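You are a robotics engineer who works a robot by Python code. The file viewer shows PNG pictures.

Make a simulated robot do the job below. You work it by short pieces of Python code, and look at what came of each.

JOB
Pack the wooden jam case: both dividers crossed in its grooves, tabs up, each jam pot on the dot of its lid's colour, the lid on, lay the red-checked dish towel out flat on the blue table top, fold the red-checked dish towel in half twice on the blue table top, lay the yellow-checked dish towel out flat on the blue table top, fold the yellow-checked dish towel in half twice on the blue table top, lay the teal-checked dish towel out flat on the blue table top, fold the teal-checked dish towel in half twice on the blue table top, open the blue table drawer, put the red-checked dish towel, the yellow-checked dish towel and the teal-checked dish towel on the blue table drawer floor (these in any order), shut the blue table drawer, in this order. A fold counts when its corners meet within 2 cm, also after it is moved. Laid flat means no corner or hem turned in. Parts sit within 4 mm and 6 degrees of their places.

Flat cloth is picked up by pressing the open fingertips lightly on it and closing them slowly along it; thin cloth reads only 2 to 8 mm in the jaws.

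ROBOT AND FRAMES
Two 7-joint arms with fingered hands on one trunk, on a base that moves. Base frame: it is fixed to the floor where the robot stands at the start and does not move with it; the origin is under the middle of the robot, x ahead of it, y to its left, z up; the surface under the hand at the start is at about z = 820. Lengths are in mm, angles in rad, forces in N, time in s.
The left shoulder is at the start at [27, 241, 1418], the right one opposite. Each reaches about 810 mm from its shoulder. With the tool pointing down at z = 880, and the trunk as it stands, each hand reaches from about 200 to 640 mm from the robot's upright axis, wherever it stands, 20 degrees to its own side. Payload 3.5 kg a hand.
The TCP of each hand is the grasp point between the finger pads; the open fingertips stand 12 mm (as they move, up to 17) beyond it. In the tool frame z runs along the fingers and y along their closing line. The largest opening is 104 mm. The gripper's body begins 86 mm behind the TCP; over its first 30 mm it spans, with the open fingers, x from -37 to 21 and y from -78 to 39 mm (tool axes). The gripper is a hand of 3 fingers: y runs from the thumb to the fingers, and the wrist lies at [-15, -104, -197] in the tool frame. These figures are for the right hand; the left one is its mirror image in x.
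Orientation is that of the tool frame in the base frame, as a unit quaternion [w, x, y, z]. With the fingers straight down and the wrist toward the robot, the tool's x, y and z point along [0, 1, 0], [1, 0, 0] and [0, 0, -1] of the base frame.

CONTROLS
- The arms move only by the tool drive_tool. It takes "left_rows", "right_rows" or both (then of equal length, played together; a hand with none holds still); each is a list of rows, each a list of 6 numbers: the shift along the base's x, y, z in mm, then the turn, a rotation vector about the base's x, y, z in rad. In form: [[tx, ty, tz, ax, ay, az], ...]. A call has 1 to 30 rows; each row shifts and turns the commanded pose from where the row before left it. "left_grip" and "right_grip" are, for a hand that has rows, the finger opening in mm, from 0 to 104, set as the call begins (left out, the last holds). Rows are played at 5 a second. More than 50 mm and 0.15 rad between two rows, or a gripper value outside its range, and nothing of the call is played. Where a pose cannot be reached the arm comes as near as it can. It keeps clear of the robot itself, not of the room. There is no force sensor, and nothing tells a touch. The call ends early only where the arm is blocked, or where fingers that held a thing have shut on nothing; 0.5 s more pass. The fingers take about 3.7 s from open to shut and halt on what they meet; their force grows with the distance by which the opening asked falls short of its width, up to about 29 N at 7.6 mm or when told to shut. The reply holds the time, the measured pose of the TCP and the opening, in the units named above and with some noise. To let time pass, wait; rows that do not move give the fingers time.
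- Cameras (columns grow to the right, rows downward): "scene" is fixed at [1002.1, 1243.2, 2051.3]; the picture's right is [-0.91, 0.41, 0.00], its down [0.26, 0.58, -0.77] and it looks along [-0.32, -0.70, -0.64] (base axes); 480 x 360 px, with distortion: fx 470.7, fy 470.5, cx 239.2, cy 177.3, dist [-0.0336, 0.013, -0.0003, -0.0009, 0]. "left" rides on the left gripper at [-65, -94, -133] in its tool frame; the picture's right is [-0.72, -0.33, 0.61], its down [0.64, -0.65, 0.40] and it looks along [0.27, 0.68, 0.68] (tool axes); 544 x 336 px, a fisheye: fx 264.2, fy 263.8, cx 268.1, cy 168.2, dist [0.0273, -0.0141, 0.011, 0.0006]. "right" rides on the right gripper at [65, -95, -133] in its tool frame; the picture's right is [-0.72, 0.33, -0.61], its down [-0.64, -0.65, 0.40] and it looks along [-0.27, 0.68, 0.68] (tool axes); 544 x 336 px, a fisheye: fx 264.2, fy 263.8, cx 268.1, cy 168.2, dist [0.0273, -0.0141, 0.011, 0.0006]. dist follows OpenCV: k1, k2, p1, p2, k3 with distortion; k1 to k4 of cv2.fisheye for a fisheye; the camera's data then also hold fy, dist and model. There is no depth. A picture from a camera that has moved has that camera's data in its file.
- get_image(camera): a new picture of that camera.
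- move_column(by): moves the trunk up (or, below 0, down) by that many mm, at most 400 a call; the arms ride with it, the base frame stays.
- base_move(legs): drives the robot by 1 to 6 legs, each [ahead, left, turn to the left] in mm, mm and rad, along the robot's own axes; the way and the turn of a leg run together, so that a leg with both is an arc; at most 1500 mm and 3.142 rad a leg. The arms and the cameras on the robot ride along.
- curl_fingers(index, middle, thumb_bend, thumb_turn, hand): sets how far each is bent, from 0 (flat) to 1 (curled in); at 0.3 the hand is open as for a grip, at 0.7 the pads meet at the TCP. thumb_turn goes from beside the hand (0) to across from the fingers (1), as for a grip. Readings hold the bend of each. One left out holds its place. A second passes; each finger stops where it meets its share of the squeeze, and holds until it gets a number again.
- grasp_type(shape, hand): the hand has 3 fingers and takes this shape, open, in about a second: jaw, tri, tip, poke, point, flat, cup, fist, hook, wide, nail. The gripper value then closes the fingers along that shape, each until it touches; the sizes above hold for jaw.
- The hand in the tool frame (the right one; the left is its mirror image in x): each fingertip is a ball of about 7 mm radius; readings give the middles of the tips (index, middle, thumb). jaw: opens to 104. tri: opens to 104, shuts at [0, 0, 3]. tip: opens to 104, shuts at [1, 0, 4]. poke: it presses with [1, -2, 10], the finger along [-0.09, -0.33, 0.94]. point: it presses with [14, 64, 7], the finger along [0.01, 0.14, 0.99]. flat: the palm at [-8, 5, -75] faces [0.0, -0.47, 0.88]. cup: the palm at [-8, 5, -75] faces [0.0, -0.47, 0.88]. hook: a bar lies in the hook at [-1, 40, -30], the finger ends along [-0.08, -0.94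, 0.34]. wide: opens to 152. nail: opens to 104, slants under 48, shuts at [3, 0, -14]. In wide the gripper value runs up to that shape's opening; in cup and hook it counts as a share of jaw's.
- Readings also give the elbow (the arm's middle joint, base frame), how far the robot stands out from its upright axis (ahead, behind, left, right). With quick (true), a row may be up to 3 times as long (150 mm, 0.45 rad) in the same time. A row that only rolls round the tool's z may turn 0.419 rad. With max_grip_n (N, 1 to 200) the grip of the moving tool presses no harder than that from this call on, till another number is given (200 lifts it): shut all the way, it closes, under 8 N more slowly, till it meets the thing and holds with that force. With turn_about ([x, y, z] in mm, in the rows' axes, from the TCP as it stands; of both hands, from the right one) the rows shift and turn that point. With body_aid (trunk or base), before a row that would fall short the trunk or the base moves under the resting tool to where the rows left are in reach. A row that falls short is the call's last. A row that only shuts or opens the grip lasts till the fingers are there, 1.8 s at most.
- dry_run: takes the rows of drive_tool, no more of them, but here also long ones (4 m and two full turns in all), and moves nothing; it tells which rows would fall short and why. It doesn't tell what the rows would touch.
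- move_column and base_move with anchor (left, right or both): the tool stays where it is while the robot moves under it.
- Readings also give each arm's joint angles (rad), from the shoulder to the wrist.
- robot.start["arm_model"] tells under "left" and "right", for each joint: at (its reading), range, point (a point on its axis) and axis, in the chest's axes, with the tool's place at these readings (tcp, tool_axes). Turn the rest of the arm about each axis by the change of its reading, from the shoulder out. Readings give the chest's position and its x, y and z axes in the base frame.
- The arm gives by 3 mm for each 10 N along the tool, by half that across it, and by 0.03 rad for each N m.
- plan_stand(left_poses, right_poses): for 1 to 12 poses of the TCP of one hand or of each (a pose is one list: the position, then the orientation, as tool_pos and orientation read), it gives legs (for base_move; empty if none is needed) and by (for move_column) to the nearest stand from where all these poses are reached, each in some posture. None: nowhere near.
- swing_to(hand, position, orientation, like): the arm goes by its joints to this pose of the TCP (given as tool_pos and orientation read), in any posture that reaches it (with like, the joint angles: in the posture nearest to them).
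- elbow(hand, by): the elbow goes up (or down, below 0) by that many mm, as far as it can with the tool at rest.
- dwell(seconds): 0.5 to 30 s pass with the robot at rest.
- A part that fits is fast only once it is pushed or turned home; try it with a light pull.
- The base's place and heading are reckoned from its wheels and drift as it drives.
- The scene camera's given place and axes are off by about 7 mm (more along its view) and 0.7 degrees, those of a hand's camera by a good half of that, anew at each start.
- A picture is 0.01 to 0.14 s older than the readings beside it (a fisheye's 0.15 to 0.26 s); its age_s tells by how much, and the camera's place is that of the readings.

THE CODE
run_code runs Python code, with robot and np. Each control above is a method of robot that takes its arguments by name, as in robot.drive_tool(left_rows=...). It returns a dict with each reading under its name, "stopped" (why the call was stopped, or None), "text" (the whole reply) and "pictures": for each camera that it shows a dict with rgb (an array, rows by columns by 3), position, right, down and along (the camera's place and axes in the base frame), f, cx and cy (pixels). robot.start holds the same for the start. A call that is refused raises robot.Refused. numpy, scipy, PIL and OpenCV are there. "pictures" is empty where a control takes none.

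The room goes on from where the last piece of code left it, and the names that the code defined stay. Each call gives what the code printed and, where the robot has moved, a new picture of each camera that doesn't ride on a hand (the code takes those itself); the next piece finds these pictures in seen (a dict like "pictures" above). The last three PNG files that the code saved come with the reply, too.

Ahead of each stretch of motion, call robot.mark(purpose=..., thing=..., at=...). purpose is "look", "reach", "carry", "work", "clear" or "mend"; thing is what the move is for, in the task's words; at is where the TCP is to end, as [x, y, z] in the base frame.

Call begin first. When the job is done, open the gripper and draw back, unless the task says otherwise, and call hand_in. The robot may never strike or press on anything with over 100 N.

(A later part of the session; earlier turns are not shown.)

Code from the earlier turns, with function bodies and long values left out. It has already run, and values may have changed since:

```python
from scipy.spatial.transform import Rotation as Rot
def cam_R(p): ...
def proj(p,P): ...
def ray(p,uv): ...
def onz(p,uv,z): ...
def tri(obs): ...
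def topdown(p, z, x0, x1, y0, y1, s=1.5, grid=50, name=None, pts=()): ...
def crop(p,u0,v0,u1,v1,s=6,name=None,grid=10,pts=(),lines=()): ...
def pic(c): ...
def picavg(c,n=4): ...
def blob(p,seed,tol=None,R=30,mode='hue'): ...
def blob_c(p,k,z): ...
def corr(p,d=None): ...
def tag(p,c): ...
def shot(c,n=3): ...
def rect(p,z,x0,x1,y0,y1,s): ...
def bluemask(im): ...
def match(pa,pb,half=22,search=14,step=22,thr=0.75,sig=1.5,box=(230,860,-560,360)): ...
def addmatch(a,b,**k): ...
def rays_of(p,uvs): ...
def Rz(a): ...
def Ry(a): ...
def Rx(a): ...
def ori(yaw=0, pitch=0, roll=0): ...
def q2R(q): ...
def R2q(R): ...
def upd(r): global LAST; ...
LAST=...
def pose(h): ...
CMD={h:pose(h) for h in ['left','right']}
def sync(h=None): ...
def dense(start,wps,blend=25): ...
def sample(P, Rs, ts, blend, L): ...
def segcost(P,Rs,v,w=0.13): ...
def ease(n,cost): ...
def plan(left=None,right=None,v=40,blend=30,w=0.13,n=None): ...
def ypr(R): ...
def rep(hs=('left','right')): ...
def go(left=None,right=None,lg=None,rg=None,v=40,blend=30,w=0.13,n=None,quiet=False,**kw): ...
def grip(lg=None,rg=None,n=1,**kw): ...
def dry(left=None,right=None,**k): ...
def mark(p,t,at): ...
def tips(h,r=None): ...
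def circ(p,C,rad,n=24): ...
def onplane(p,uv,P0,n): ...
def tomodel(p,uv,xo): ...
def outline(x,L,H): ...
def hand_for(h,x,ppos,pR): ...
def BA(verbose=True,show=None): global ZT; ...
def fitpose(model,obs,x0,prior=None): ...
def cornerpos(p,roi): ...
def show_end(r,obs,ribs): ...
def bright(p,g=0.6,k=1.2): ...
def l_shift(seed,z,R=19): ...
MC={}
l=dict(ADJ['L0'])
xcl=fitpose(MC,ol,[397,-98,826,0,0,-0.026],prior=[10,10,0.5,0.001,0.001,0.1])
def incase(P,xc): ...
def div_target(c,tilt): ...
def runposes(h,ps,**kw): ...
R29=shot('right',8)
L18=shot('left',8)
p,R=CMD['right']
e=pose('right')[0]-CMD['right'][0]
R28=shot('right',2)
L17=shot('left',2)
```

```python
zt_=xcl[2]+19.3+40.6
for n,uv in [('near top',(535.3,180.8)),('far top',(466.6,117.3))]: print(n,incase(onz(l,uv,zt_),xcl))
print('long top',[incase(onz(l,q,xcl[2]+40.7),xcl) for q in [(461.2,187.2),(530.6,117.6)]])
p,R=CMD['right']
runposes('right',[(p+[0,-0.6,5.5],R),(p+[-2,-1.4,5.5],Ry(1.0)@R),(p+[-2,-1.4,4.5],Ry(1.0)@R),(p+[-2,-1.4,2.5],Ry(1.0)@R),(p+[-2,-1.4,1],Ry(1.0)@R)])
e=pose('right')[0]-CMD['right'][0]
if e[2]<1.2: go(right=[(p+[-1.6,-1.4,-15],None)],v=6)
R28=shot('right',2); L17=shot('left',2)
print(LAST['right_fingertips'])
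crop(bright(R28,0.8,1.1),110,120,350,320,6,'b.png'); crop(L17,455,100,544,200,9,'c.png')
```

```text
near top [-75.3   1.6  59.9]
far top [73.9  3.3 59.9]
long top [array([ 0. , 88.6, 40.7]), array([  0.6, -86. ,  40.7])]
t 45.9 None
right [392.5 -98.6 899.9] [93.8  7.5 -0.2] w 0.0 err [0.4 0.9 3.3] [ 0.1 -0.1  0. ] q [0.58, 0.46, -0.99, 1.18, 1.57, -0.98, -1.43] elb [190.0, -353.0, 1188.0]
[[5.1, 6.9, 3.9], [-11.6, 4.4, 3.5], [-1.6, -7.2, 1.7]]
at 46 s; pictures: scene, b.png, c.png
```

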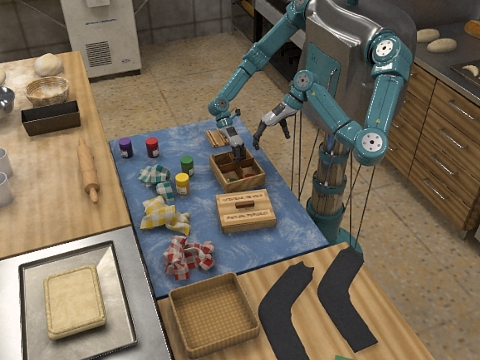

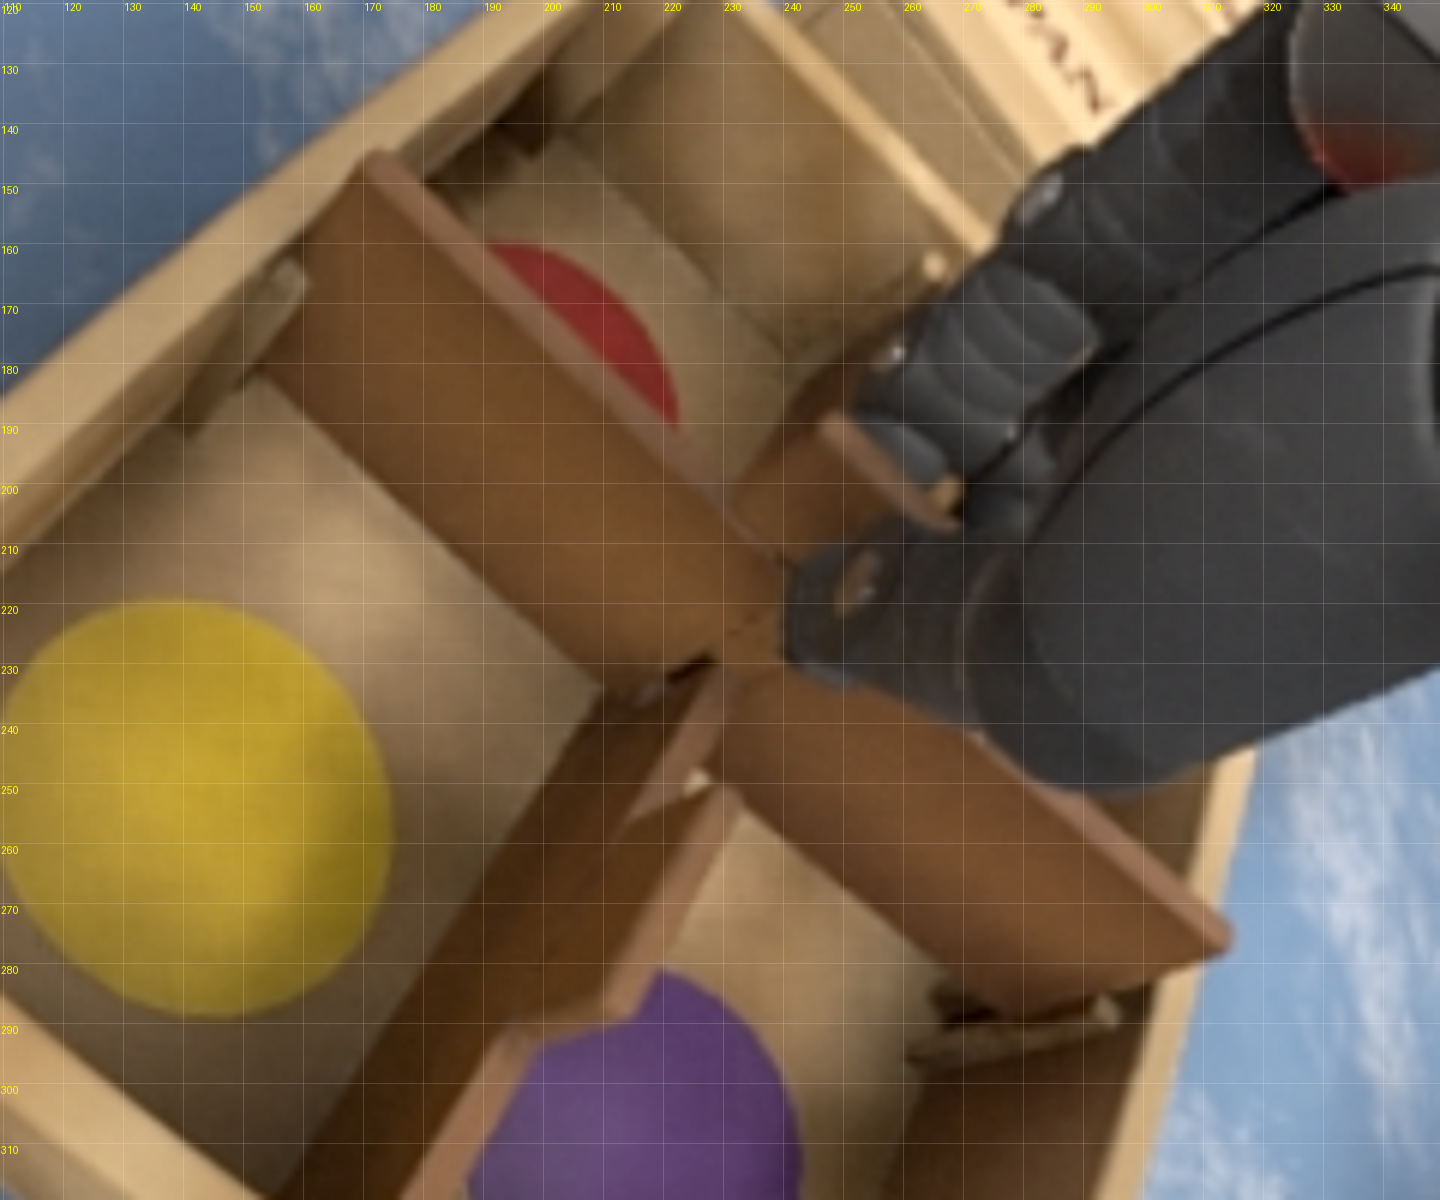

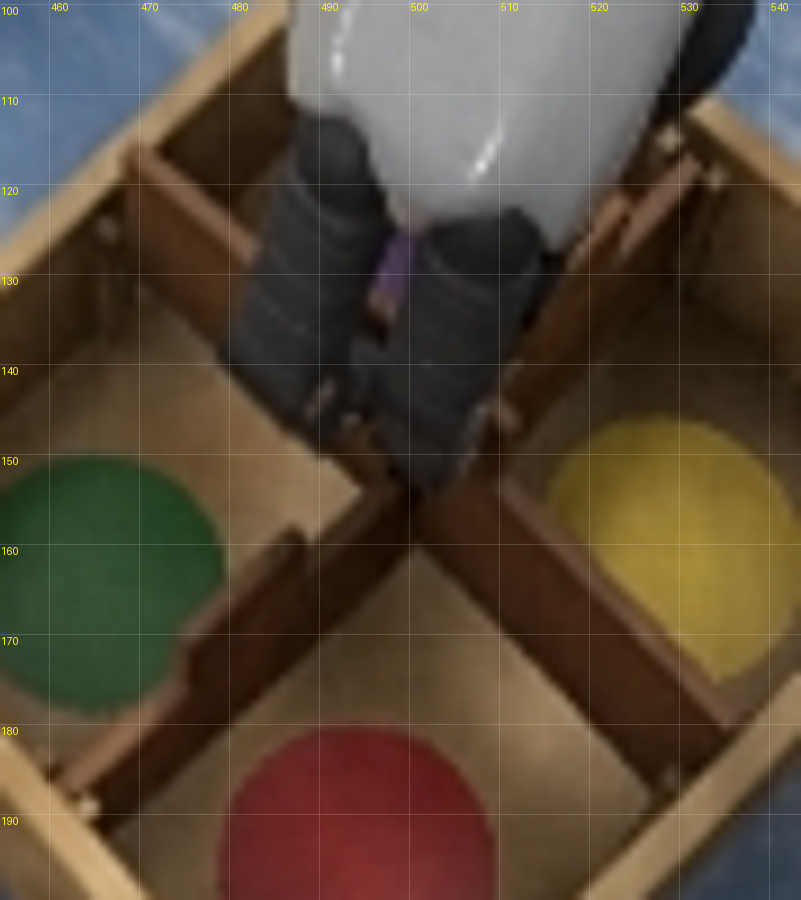

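```python
p,R=CMD['right']; print(p)
runposes('right',[(p+[0.5,0,5],R),(p+[4,0,5],R),(p+[4,0,4],R),(p+[4,0,2.5],R),(p+[4,0,0.5],R)])
e=pose('right')[0]-CMD['right'][0]
if e[2]<1.2: go(right=[(p+[3.5,0,-16],None)],v=6)
R28=shot('right',2); L17=shot('left',2)
print(LAST['right_fingertips'])
crop(bright(R28,0.8,1.1),110,120,350,320,6,'b.png'); crop(L17,455,100,544,200,9,'c.png')
```

```text
[392.11685937 -99.54620506 896.55749536]
t 47.1 None
right [395.5 -98.5 899.9] [93.7  7.5 -0.1] w 0.0 err [-0.6  1.   2.8] [ 0.1 -0.  -0.1] q [0.59, 0.45, -0.99, 1.16, 1.57, -0.99, -1.44] elb [192.0, -350.0, 1189.0]
[[5.1, 6.9, 3.9], [-11.6, 4.4, 3.5], [-1.6, -7.2, 1.7]]
at 47 s; pictures: scene, b.png, c.png
```

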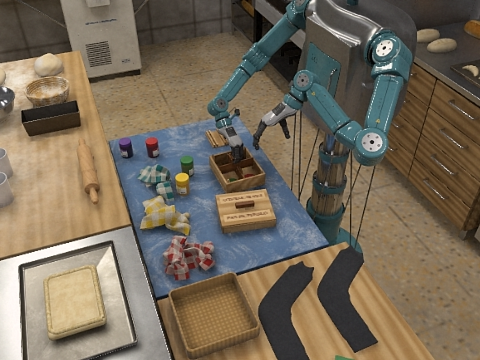

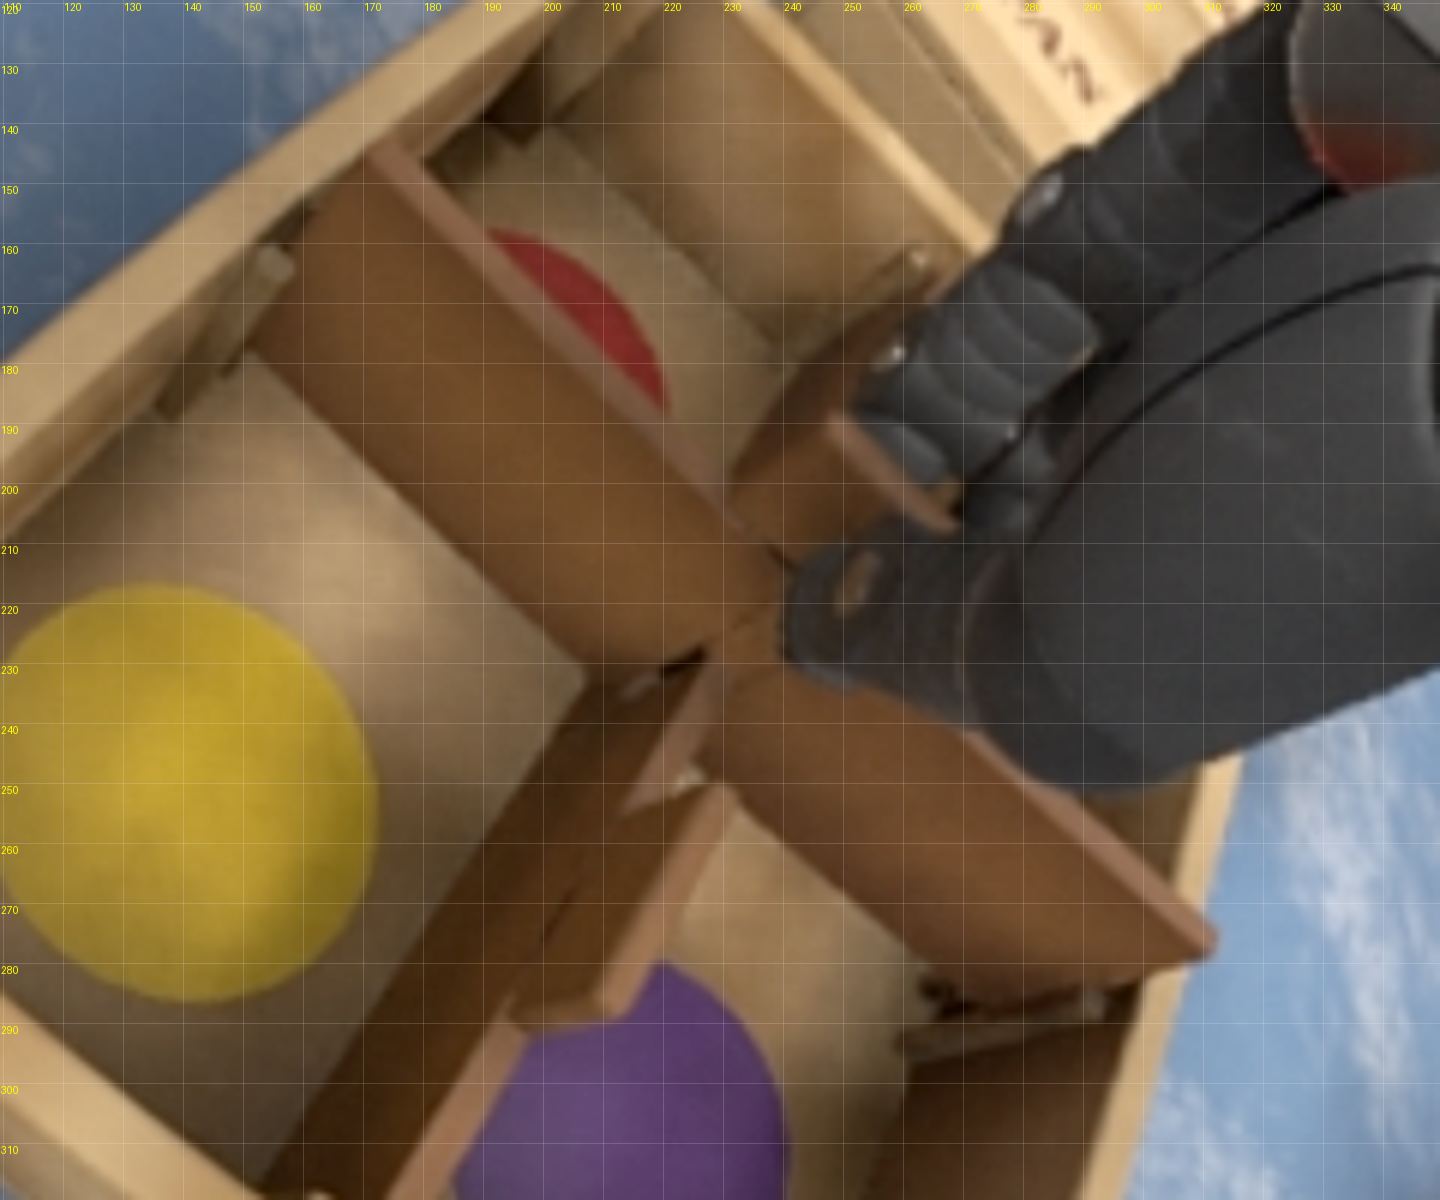

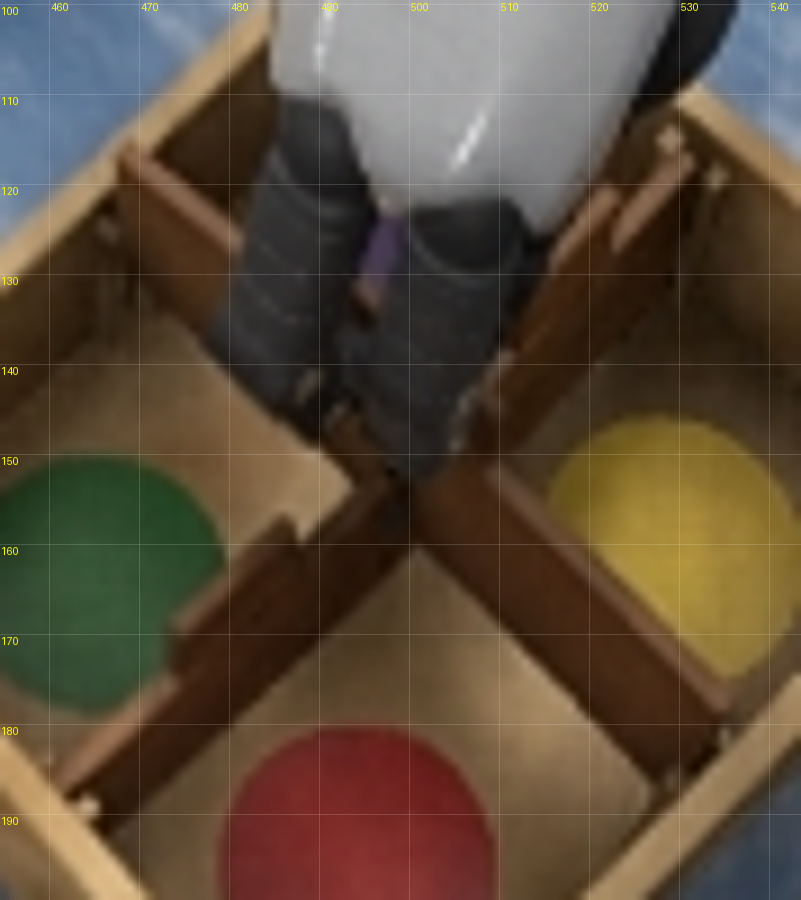

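```python
R30=shot('right',8); L19=shot('left',8)
crop(bright(L19,0.7,1.2),452,106,544,198,13,'a.png',grid=5)
crop(bright(R30,0.8,1.1),140,135,200,185,14,'b.png',grid=5)
crop(bright(R30,0.8,1.1),145,240,325,336,8,'c.png',grid=10)
```

```text
at 47 s; pictures: a.png, b.png, c.png
```

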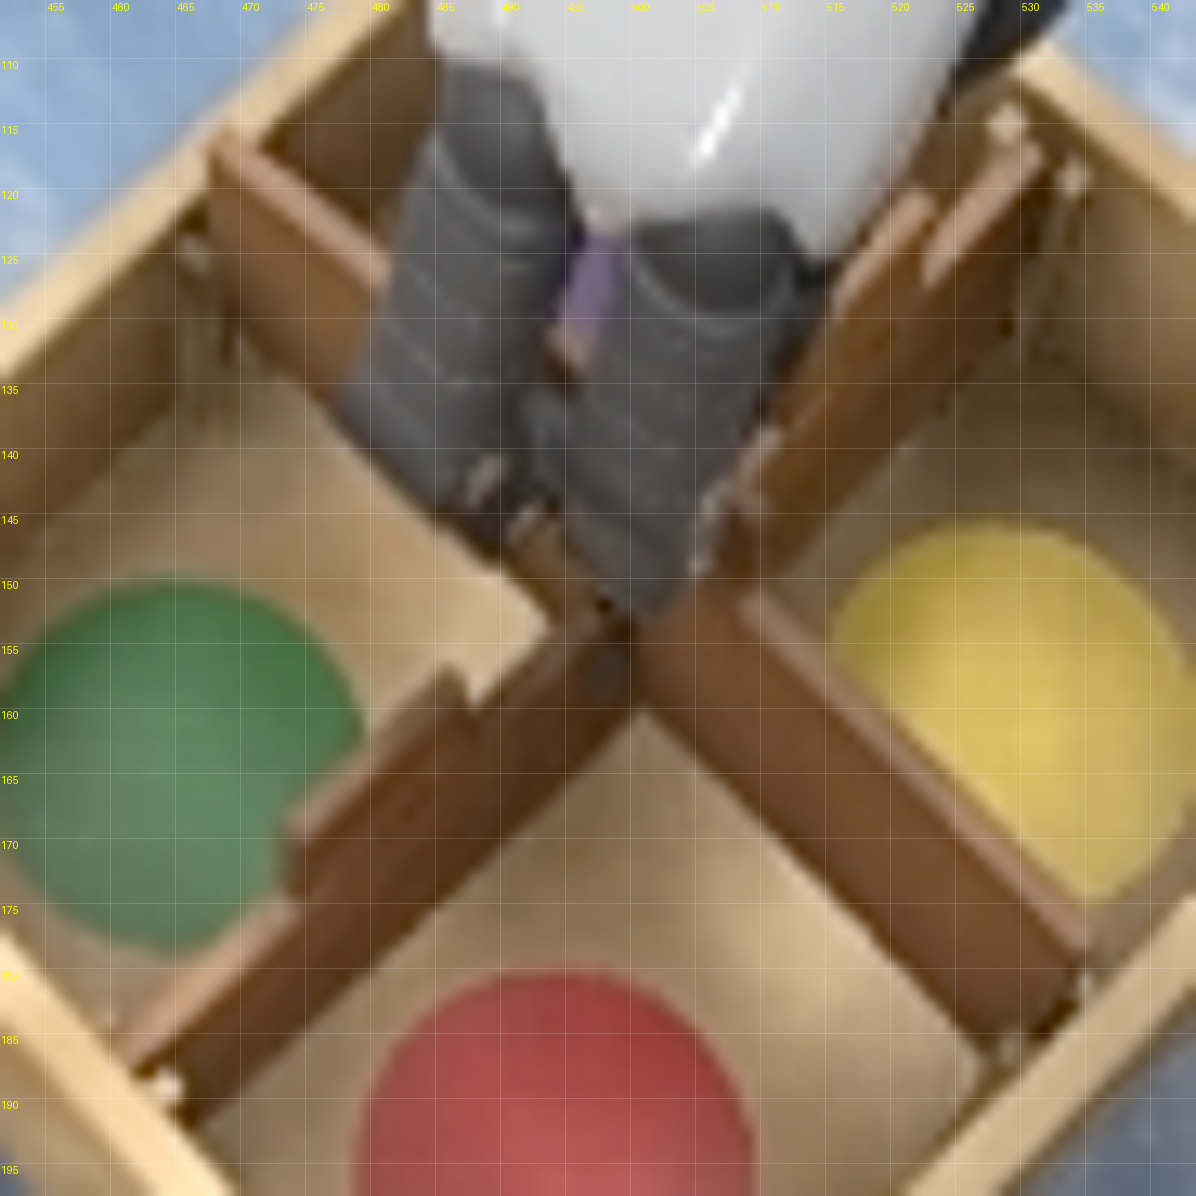

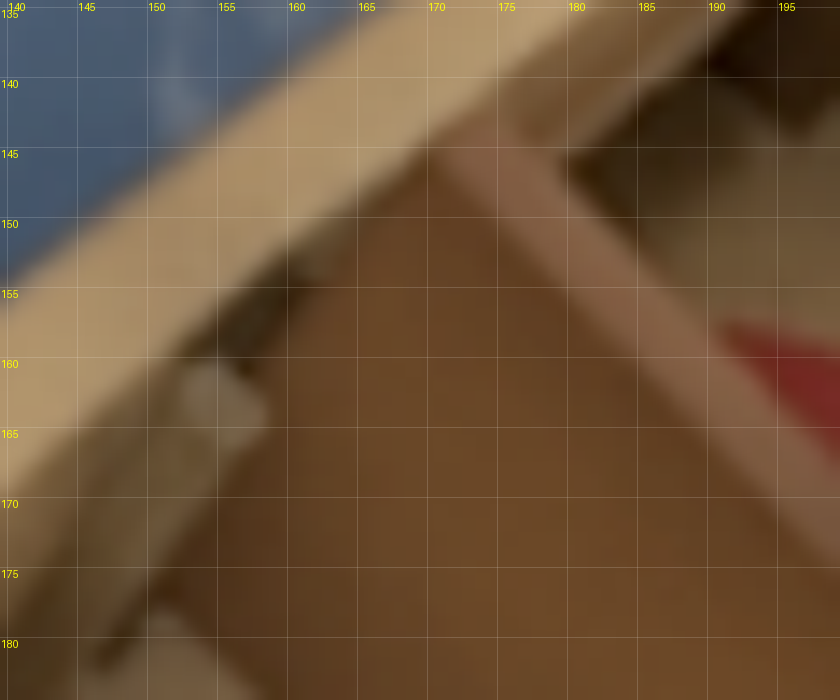

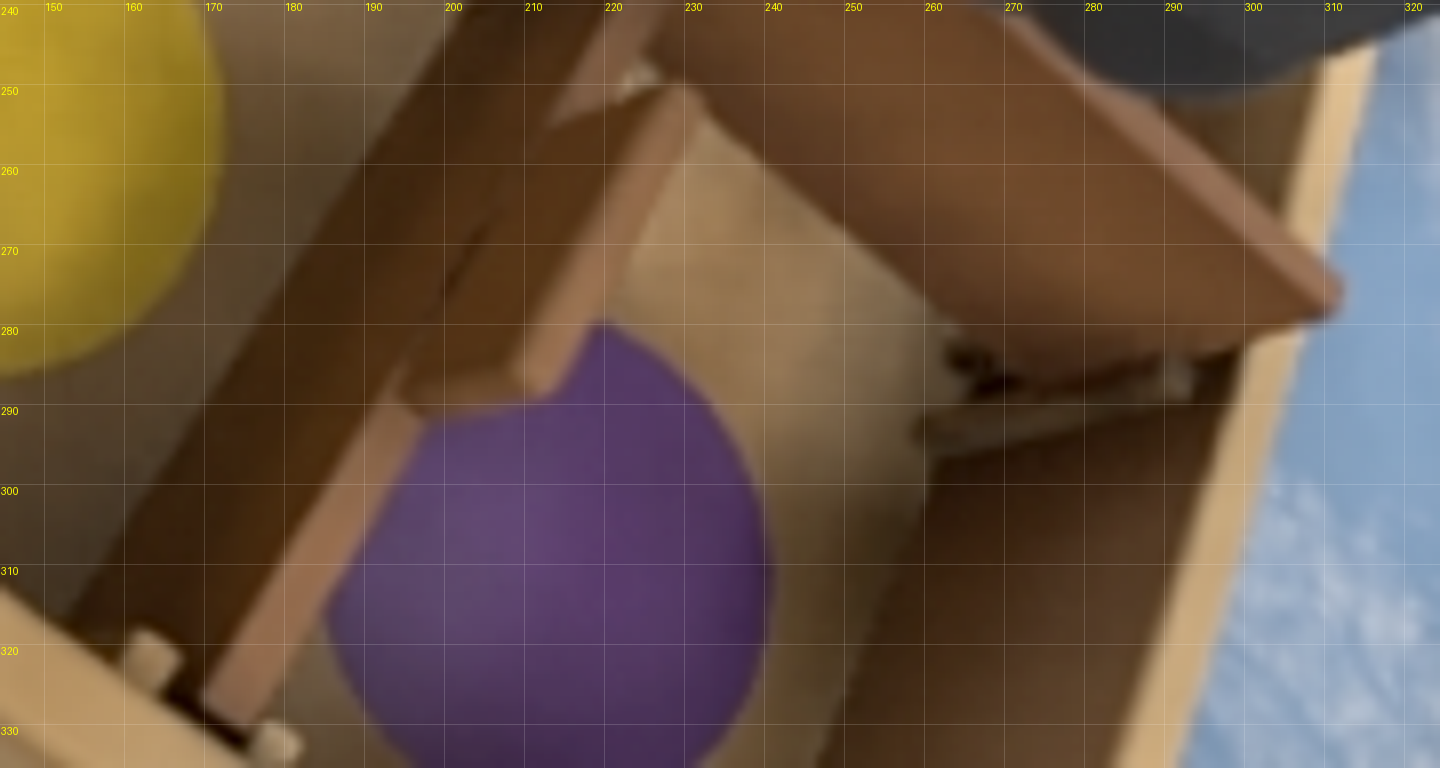

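```python
r=R30
oc=[(r,'ribNr',(155.3,163.3)),(r,'ribFr',(291.3,287)),(r,'ribLn',(262.3,162.7)),(r,'ribRn',(163.2,321.8)),(r,'ribRf',(178.7,332.5))]
xc=fitpose(MC,oc,[395.0,-99.7,827.6,0,0,-0.032],prior=[3,3,1.5,0.003,0.003,0.01])
ol=[(l,'ribFl',(466.2,124.9)),(l,'ribRf',(529,115.1)),(l,'ribRn',(534,119.2)),(l,'ribLn',(464.2,189.2)),(l,'ribNl',(529.5,186)),(l,'ribNr',(534.8,181.5)),(l,'red',(494.3,195.7))]
xcl=fitpose(MC,ol,[397,-98,826,0,0,-0.026],prior=[10,10,0.5,0.001,0.001,0.1])
def tocase(p,x):
    q=dict(p); Rc_=Rot.from_rotvec(x[3:]).as_matrix(); q['position']=Rc_.T@(np.array(p['position'])-x[:3]); q['right'],q['down'],q['along']=cam_R(p)@Rc_; return q
rc=tocase(r,xc); lc=tocase(l,xcl)
for n,a,b in [('short near top',(171.8,143.6),(535,178.3)),('short far top',(311.6,277),(468.3,116.2)),('long R end',(172.6,328.3),(530.7,116.9)),('long tabR R',(211,287.7),(522.3,120.7)),('short tab near top',(248,189.3),(509.8,144.8))]:
    print(n,tri([(rc,a),(lc,b)]))
print('long L end',onz(lc,(460.8,187.5),40.7).round(1),'L tab',onz(lc,(486.6,157.3),60).round(1),onz(lc,(473.7,169.6),60).round(1))
print('R tab',onz(rc,(230.3,250.5),60).round(1),onz(rc,(211,287.7),60).round(1))
print('short bottom edge from R',[onz(rc,q,19.5).round(1) for q in [(153,179),(206.5,231.5),(233.5,254.5),(262,280)]])
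print('short bottom edge from L',[onz(lc,q,19.5).round(1) for q in [(501,160.3),(526.5,186),(478,137.5),(493.5,153.5)]])
```

```text
res [0.4, 0.5, -0.1, -0.8, 0.6, -0.3, -0.5, 0.1, -0.1, 0.3]
pos [395.5 -99.  826.9] rot deg [-0.25  0.06 -1.94] sd [0.2 0.3 0.4 0.1 0.1 0.1]
res [0.5, 0.2, -0.1, -0.0, 0.2, 0.2, 0.0, 0.4, 0.0, 0.0, -0.5, -0.5, -0.1, -0.1]
pos [396.6 -98.1 826.2] rot deg [ 0.   -0.   -1.55] sd [0.3 0.3 0.5 0.1 0.1 0.2]
short near top (array([-72.6,   0.2,  62.3]), [[0.3, 0.2], [0.1, 0.1]])
short far top (array([73.6, -0.3, 60.9]), [[-0.4, -0.3], [-0.1, -0.2]])
long R end (array([  1.5, -87.1,  41.2]), [[0.1, 0.1], [0.0, 0.0]])
long tabR R (array([  2.3, -58.5,  60.2]), [[-0.0, -0.0], [-0.0, -0.0]])
short tab near top (array([-15.9,   0.3,  82.2]), [[0.9, 0.6], [0.3, 0.4]])
long L end [ 0.6 89.2 40.7] L tab [ 2.5 31.4 60. ] [ 2.5 60.2 60. ]
R tab [  1.8 -29.2  60. ] [  2.4 -58.4  60. ]
short bottom edge from R [array([-67.6,  -1.5,  19.5]), array([-8.1, -2.7, 19.5]), array([22. , -2.4, 19.5]), array([57. , -4.1, 19.5])]
short bottom edge from L [array([-6.9,  0.8, 19.5]), array([-66.7,  -0.2,  19.5]), array([50.3, -0.5, 19.5]), array([10.5,  1.5, 19.5])]
at 47 s; pictures: none, as the robot has not moved
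```

```python
p,R=CMD['right']; print(p)
q=np.array([395.8,-98.3,906.])
runposes('right',[(p+[0,0,7],R),(q,R),(q,R),(q+[0,0,-2],R),(q+[0,0,-4.5],R),(q+[0,0,-7],R),(q+[0,0,-9],R)])
e=pose('right')[0]-CMD['right'][0]
if e[2]<1.0: go(right=[(q+[0,0,-26],None)],v=6)
R28=shot('right',2); L17=shot('left',2)
print(LAST['right_fingertips'])
crop(bright(R28,0.8,1.1),110,120,350,320,6,'b.png'); crop(L17,455,100,544,200,9,'c.png')
```

```text
[396.11685937 -99.54620506 897.05749536]
t 48.8 None
right [396.  -97.3 899.8] [93.7  7.5 -0.2] w 0.0 err [0.2 1.  2.8] [ 0.1 -0.1 -0.1] q [0.59, 0.45, -0.99, 1.16, 1.57, -0.99, -1.44] elb [192.0, -349.0, 1188.0]
[[5.1, 6.9, 3.9], [-11.6, 4.4, 3.5], [-1.6, -7.2, 1.7]]
at 49 s; pictures: scene, b.png, c.png
```

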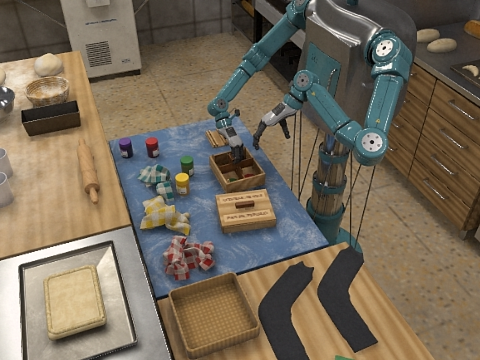

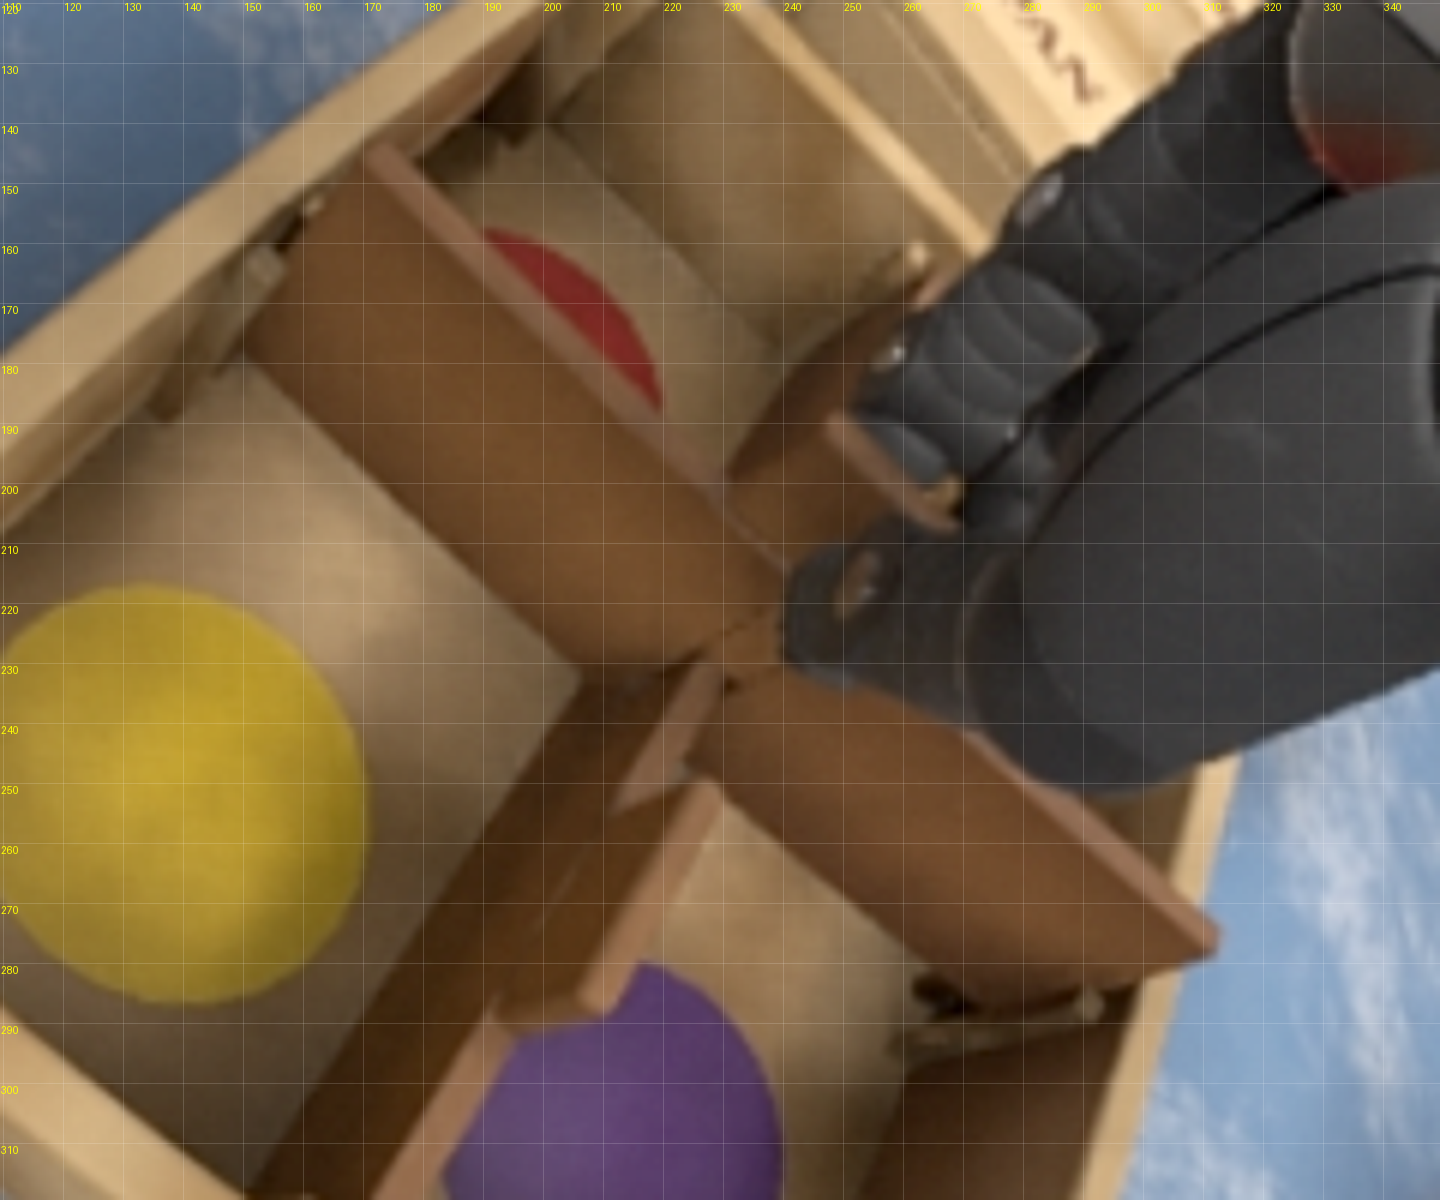

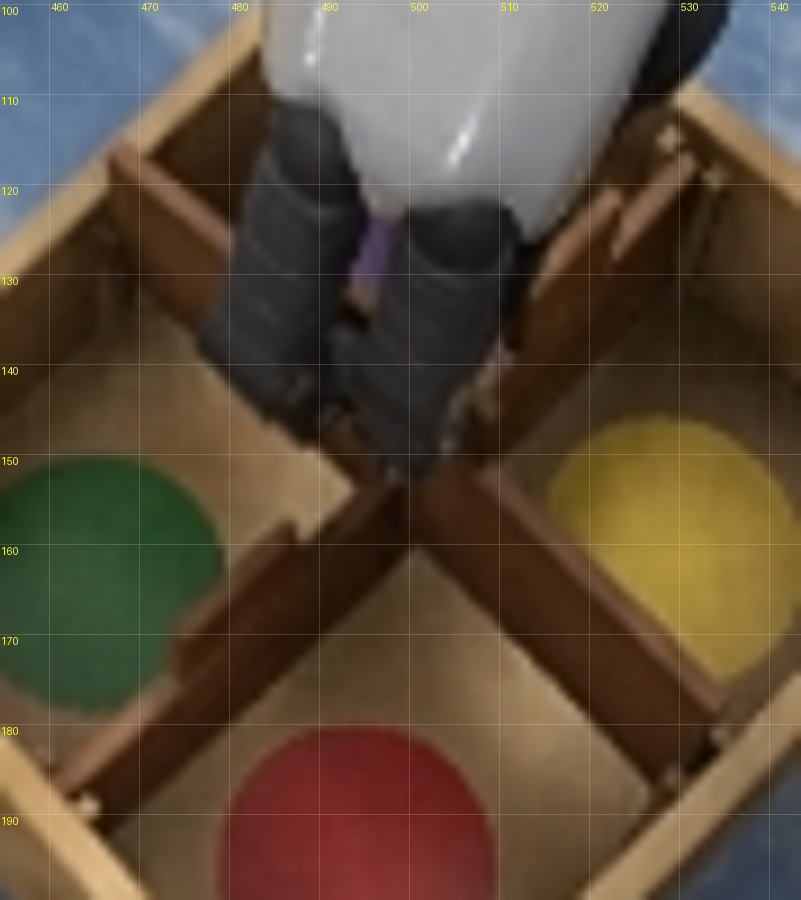

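```python
R31=shot('right',8); L20=shot('left',8)
crop(bright(R31,0.7,1.3),200,212,250,257,22,'a.png',grid=5); crop(bright(L20,0.55,1.4),480,135,520,170,24,'c.png',grid=5)
crop(bright(R30,0.7,1.3),200,212,250,257,22,'b.png',grid=5)
```

```text
at 49 s; pictures: a.png, c.png, b.png
```

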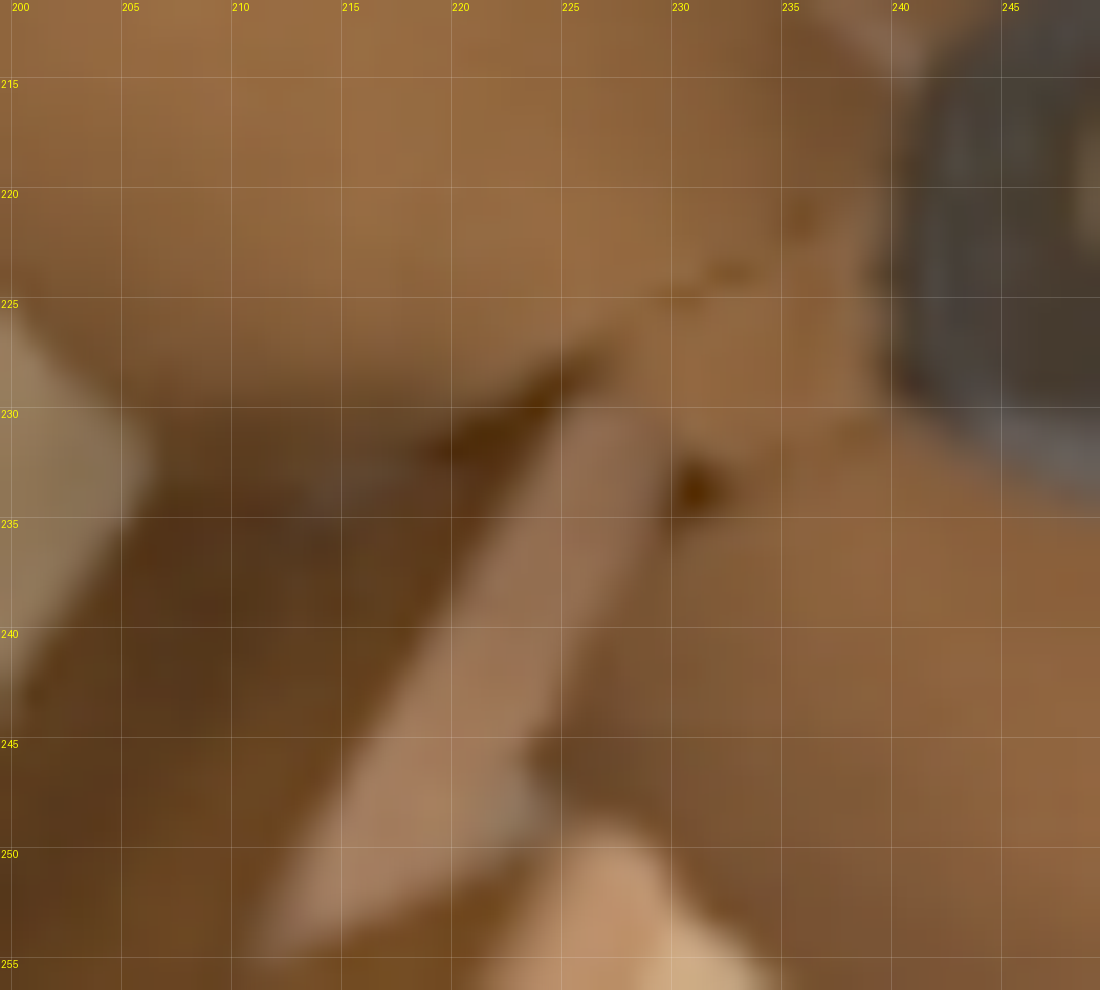

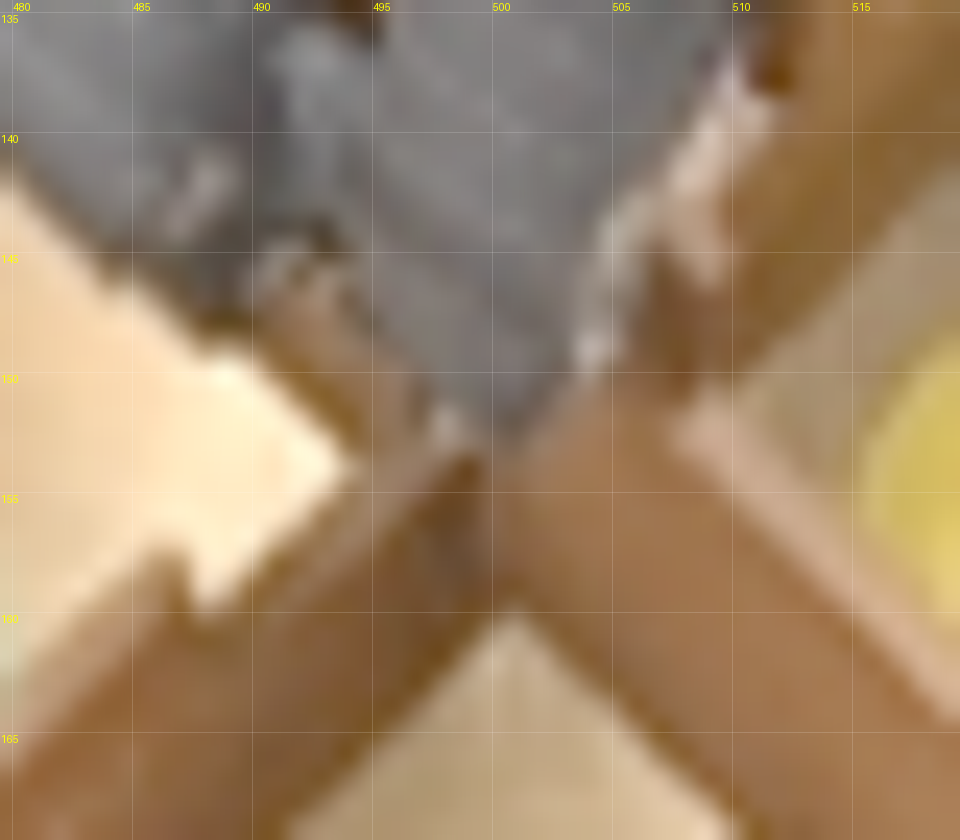

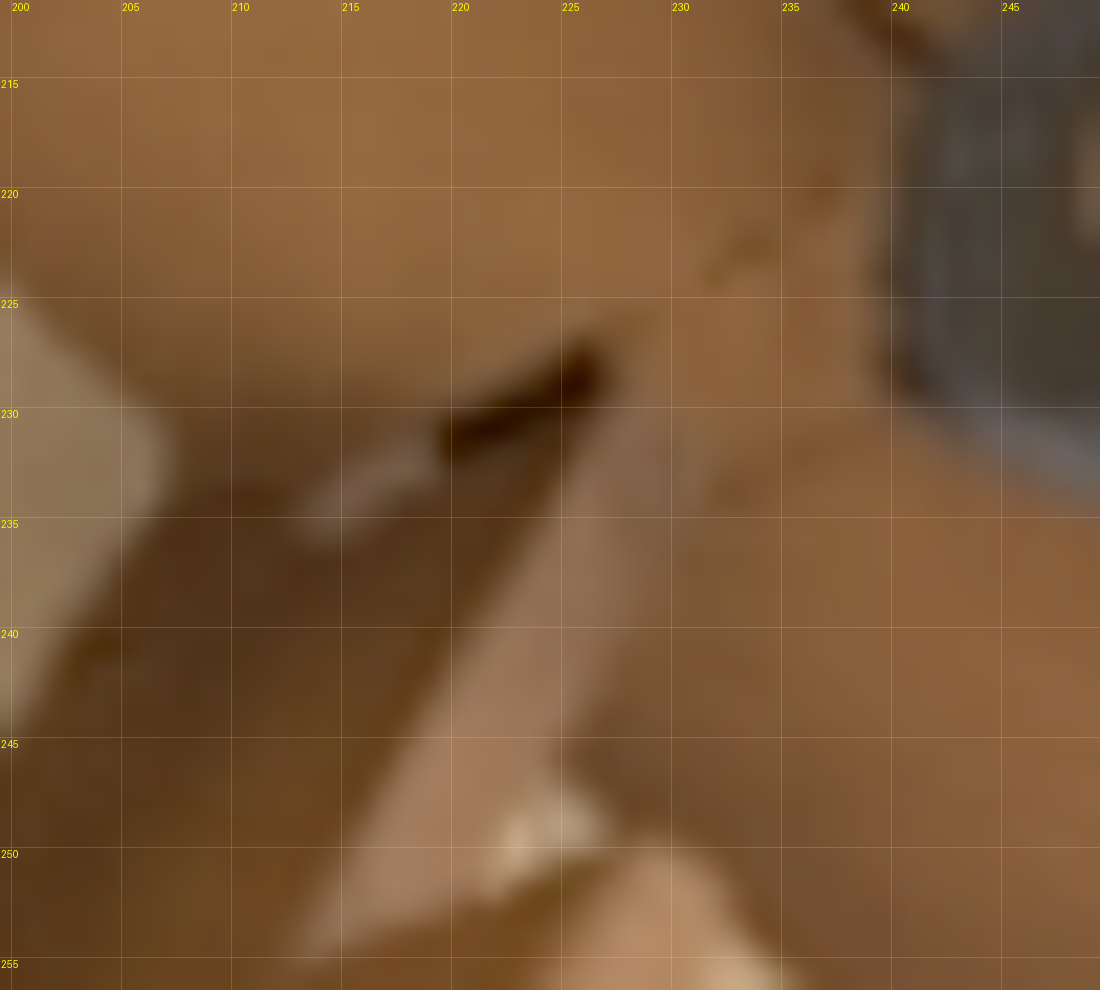

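```python
p,R=CMD['right']
c=np.array([395.3,-99.0,899.3])
mark('work','short divider',c+[0,0,-19])
ps=[(c+[0,0,1.5],R)]+[(c+np.array([1.0*np.cos(t),1.3*np.sin(t),0])*(1+t/(2*np.pi)*0.6),R) for t in np.arange(0,4*np.pi,np.pi/3)]+[(c,R),(c+[0,0,-2],R)]
runposes('right',ps)
e=pose('right')[0]-CMD['right'][0]
if e[2]<1.0: go(right=[([c[0],c[1],880],None)],v=6)
R28=shot('right',2); L17=shot('left',2)
print(LAST['right_fingertips'])
crop(bright(R28,0.8,1.1),110,120,350,320,6,'b.png'); crop(L17,455,100,544,200,9,'c.png')
```

```text
t 51.9 None
right [395.7 -98.6 899.9] [93.7  7.5 -0.2] w 0.0 err [0.4 0.4 2.6] [ 0.1 -0.1 -0.1] q [0.58, 0.45, -0.98, 1.16, 1.57, -0.99, -1.44] elb [191.0, -350.0, 1188.0]
[[5.1, 6.9, 3.9], [-11.6, 4.4, 3.5], [-1.6, -7.2, 1.7]]
at 52 s; pictures: scene, b.png, c.png
```

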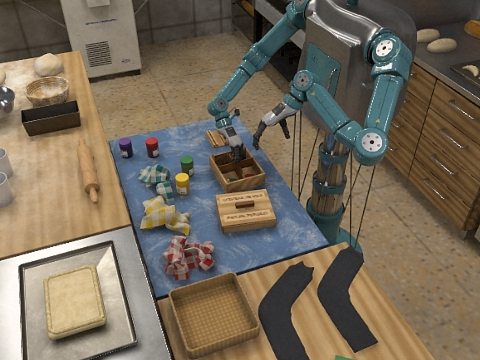

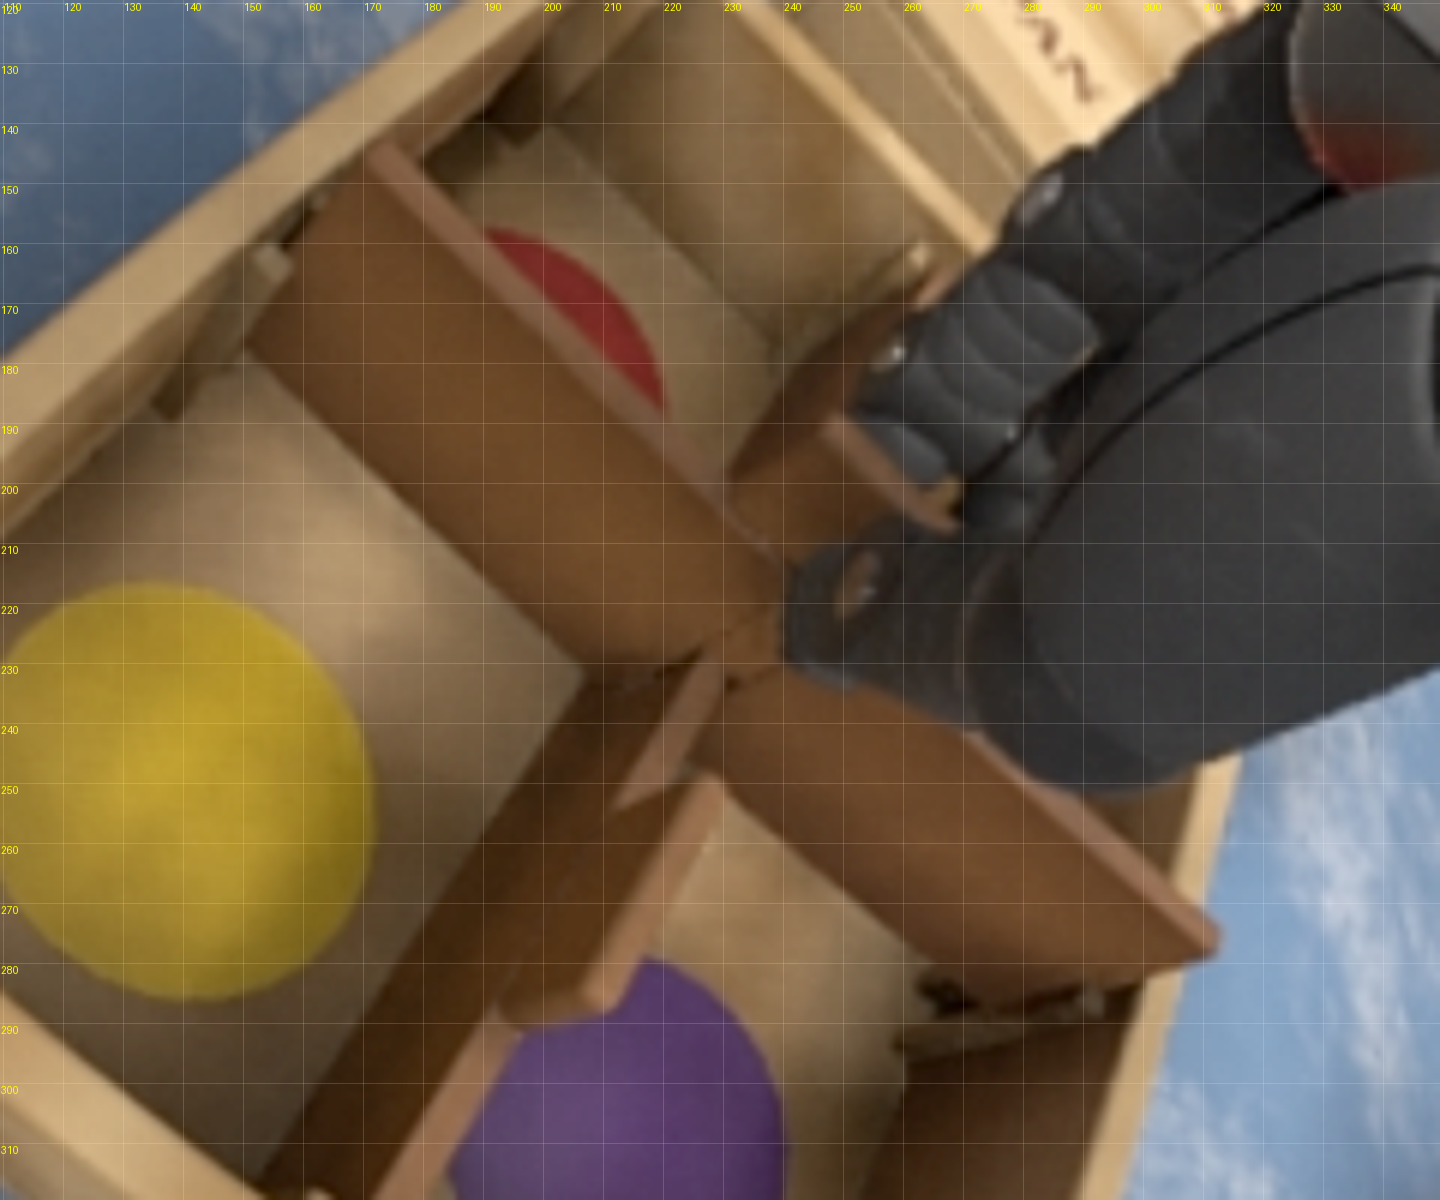

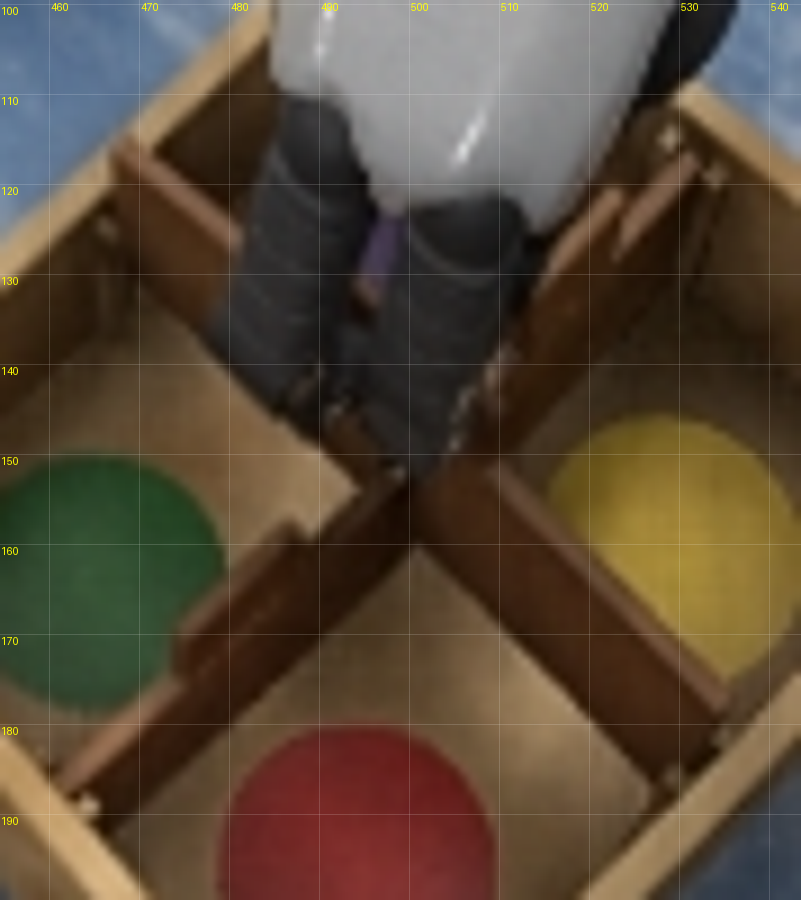

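```python
p,R=CMD['right']
q=np.array([394.8,-98.6,902.])
runposes('right',[(p+[0,0,7],R),(q+[0,0,3],R),(q,R)])
R32=shot('right',8); L21=shot('left',8)
crop(bright(R32,0.7,1.3),200,212,250,257,22,'a.png',grid=5); crop(bright(L21,0.55,1.4),480,135,520,170,24,'c.png',grid=5)
crop(bright(R32,0.8,1.1),120,135,330,336,6,'b.png')
```

```text
t 52.8 None
right [394.3 -98.7 901.3] [93.8  7.3 -0.1] w 0.0 err [-0.5 -0.1 -0.7] [ 0. -0.  0.] q [0.6, 0.46, -1.01, 1.18, 1.58, -0.98, -1.42] elb [192.0, -354.0, 1190.0]
at 53 s; pictures: scene, a.png, c.png, b.png
```

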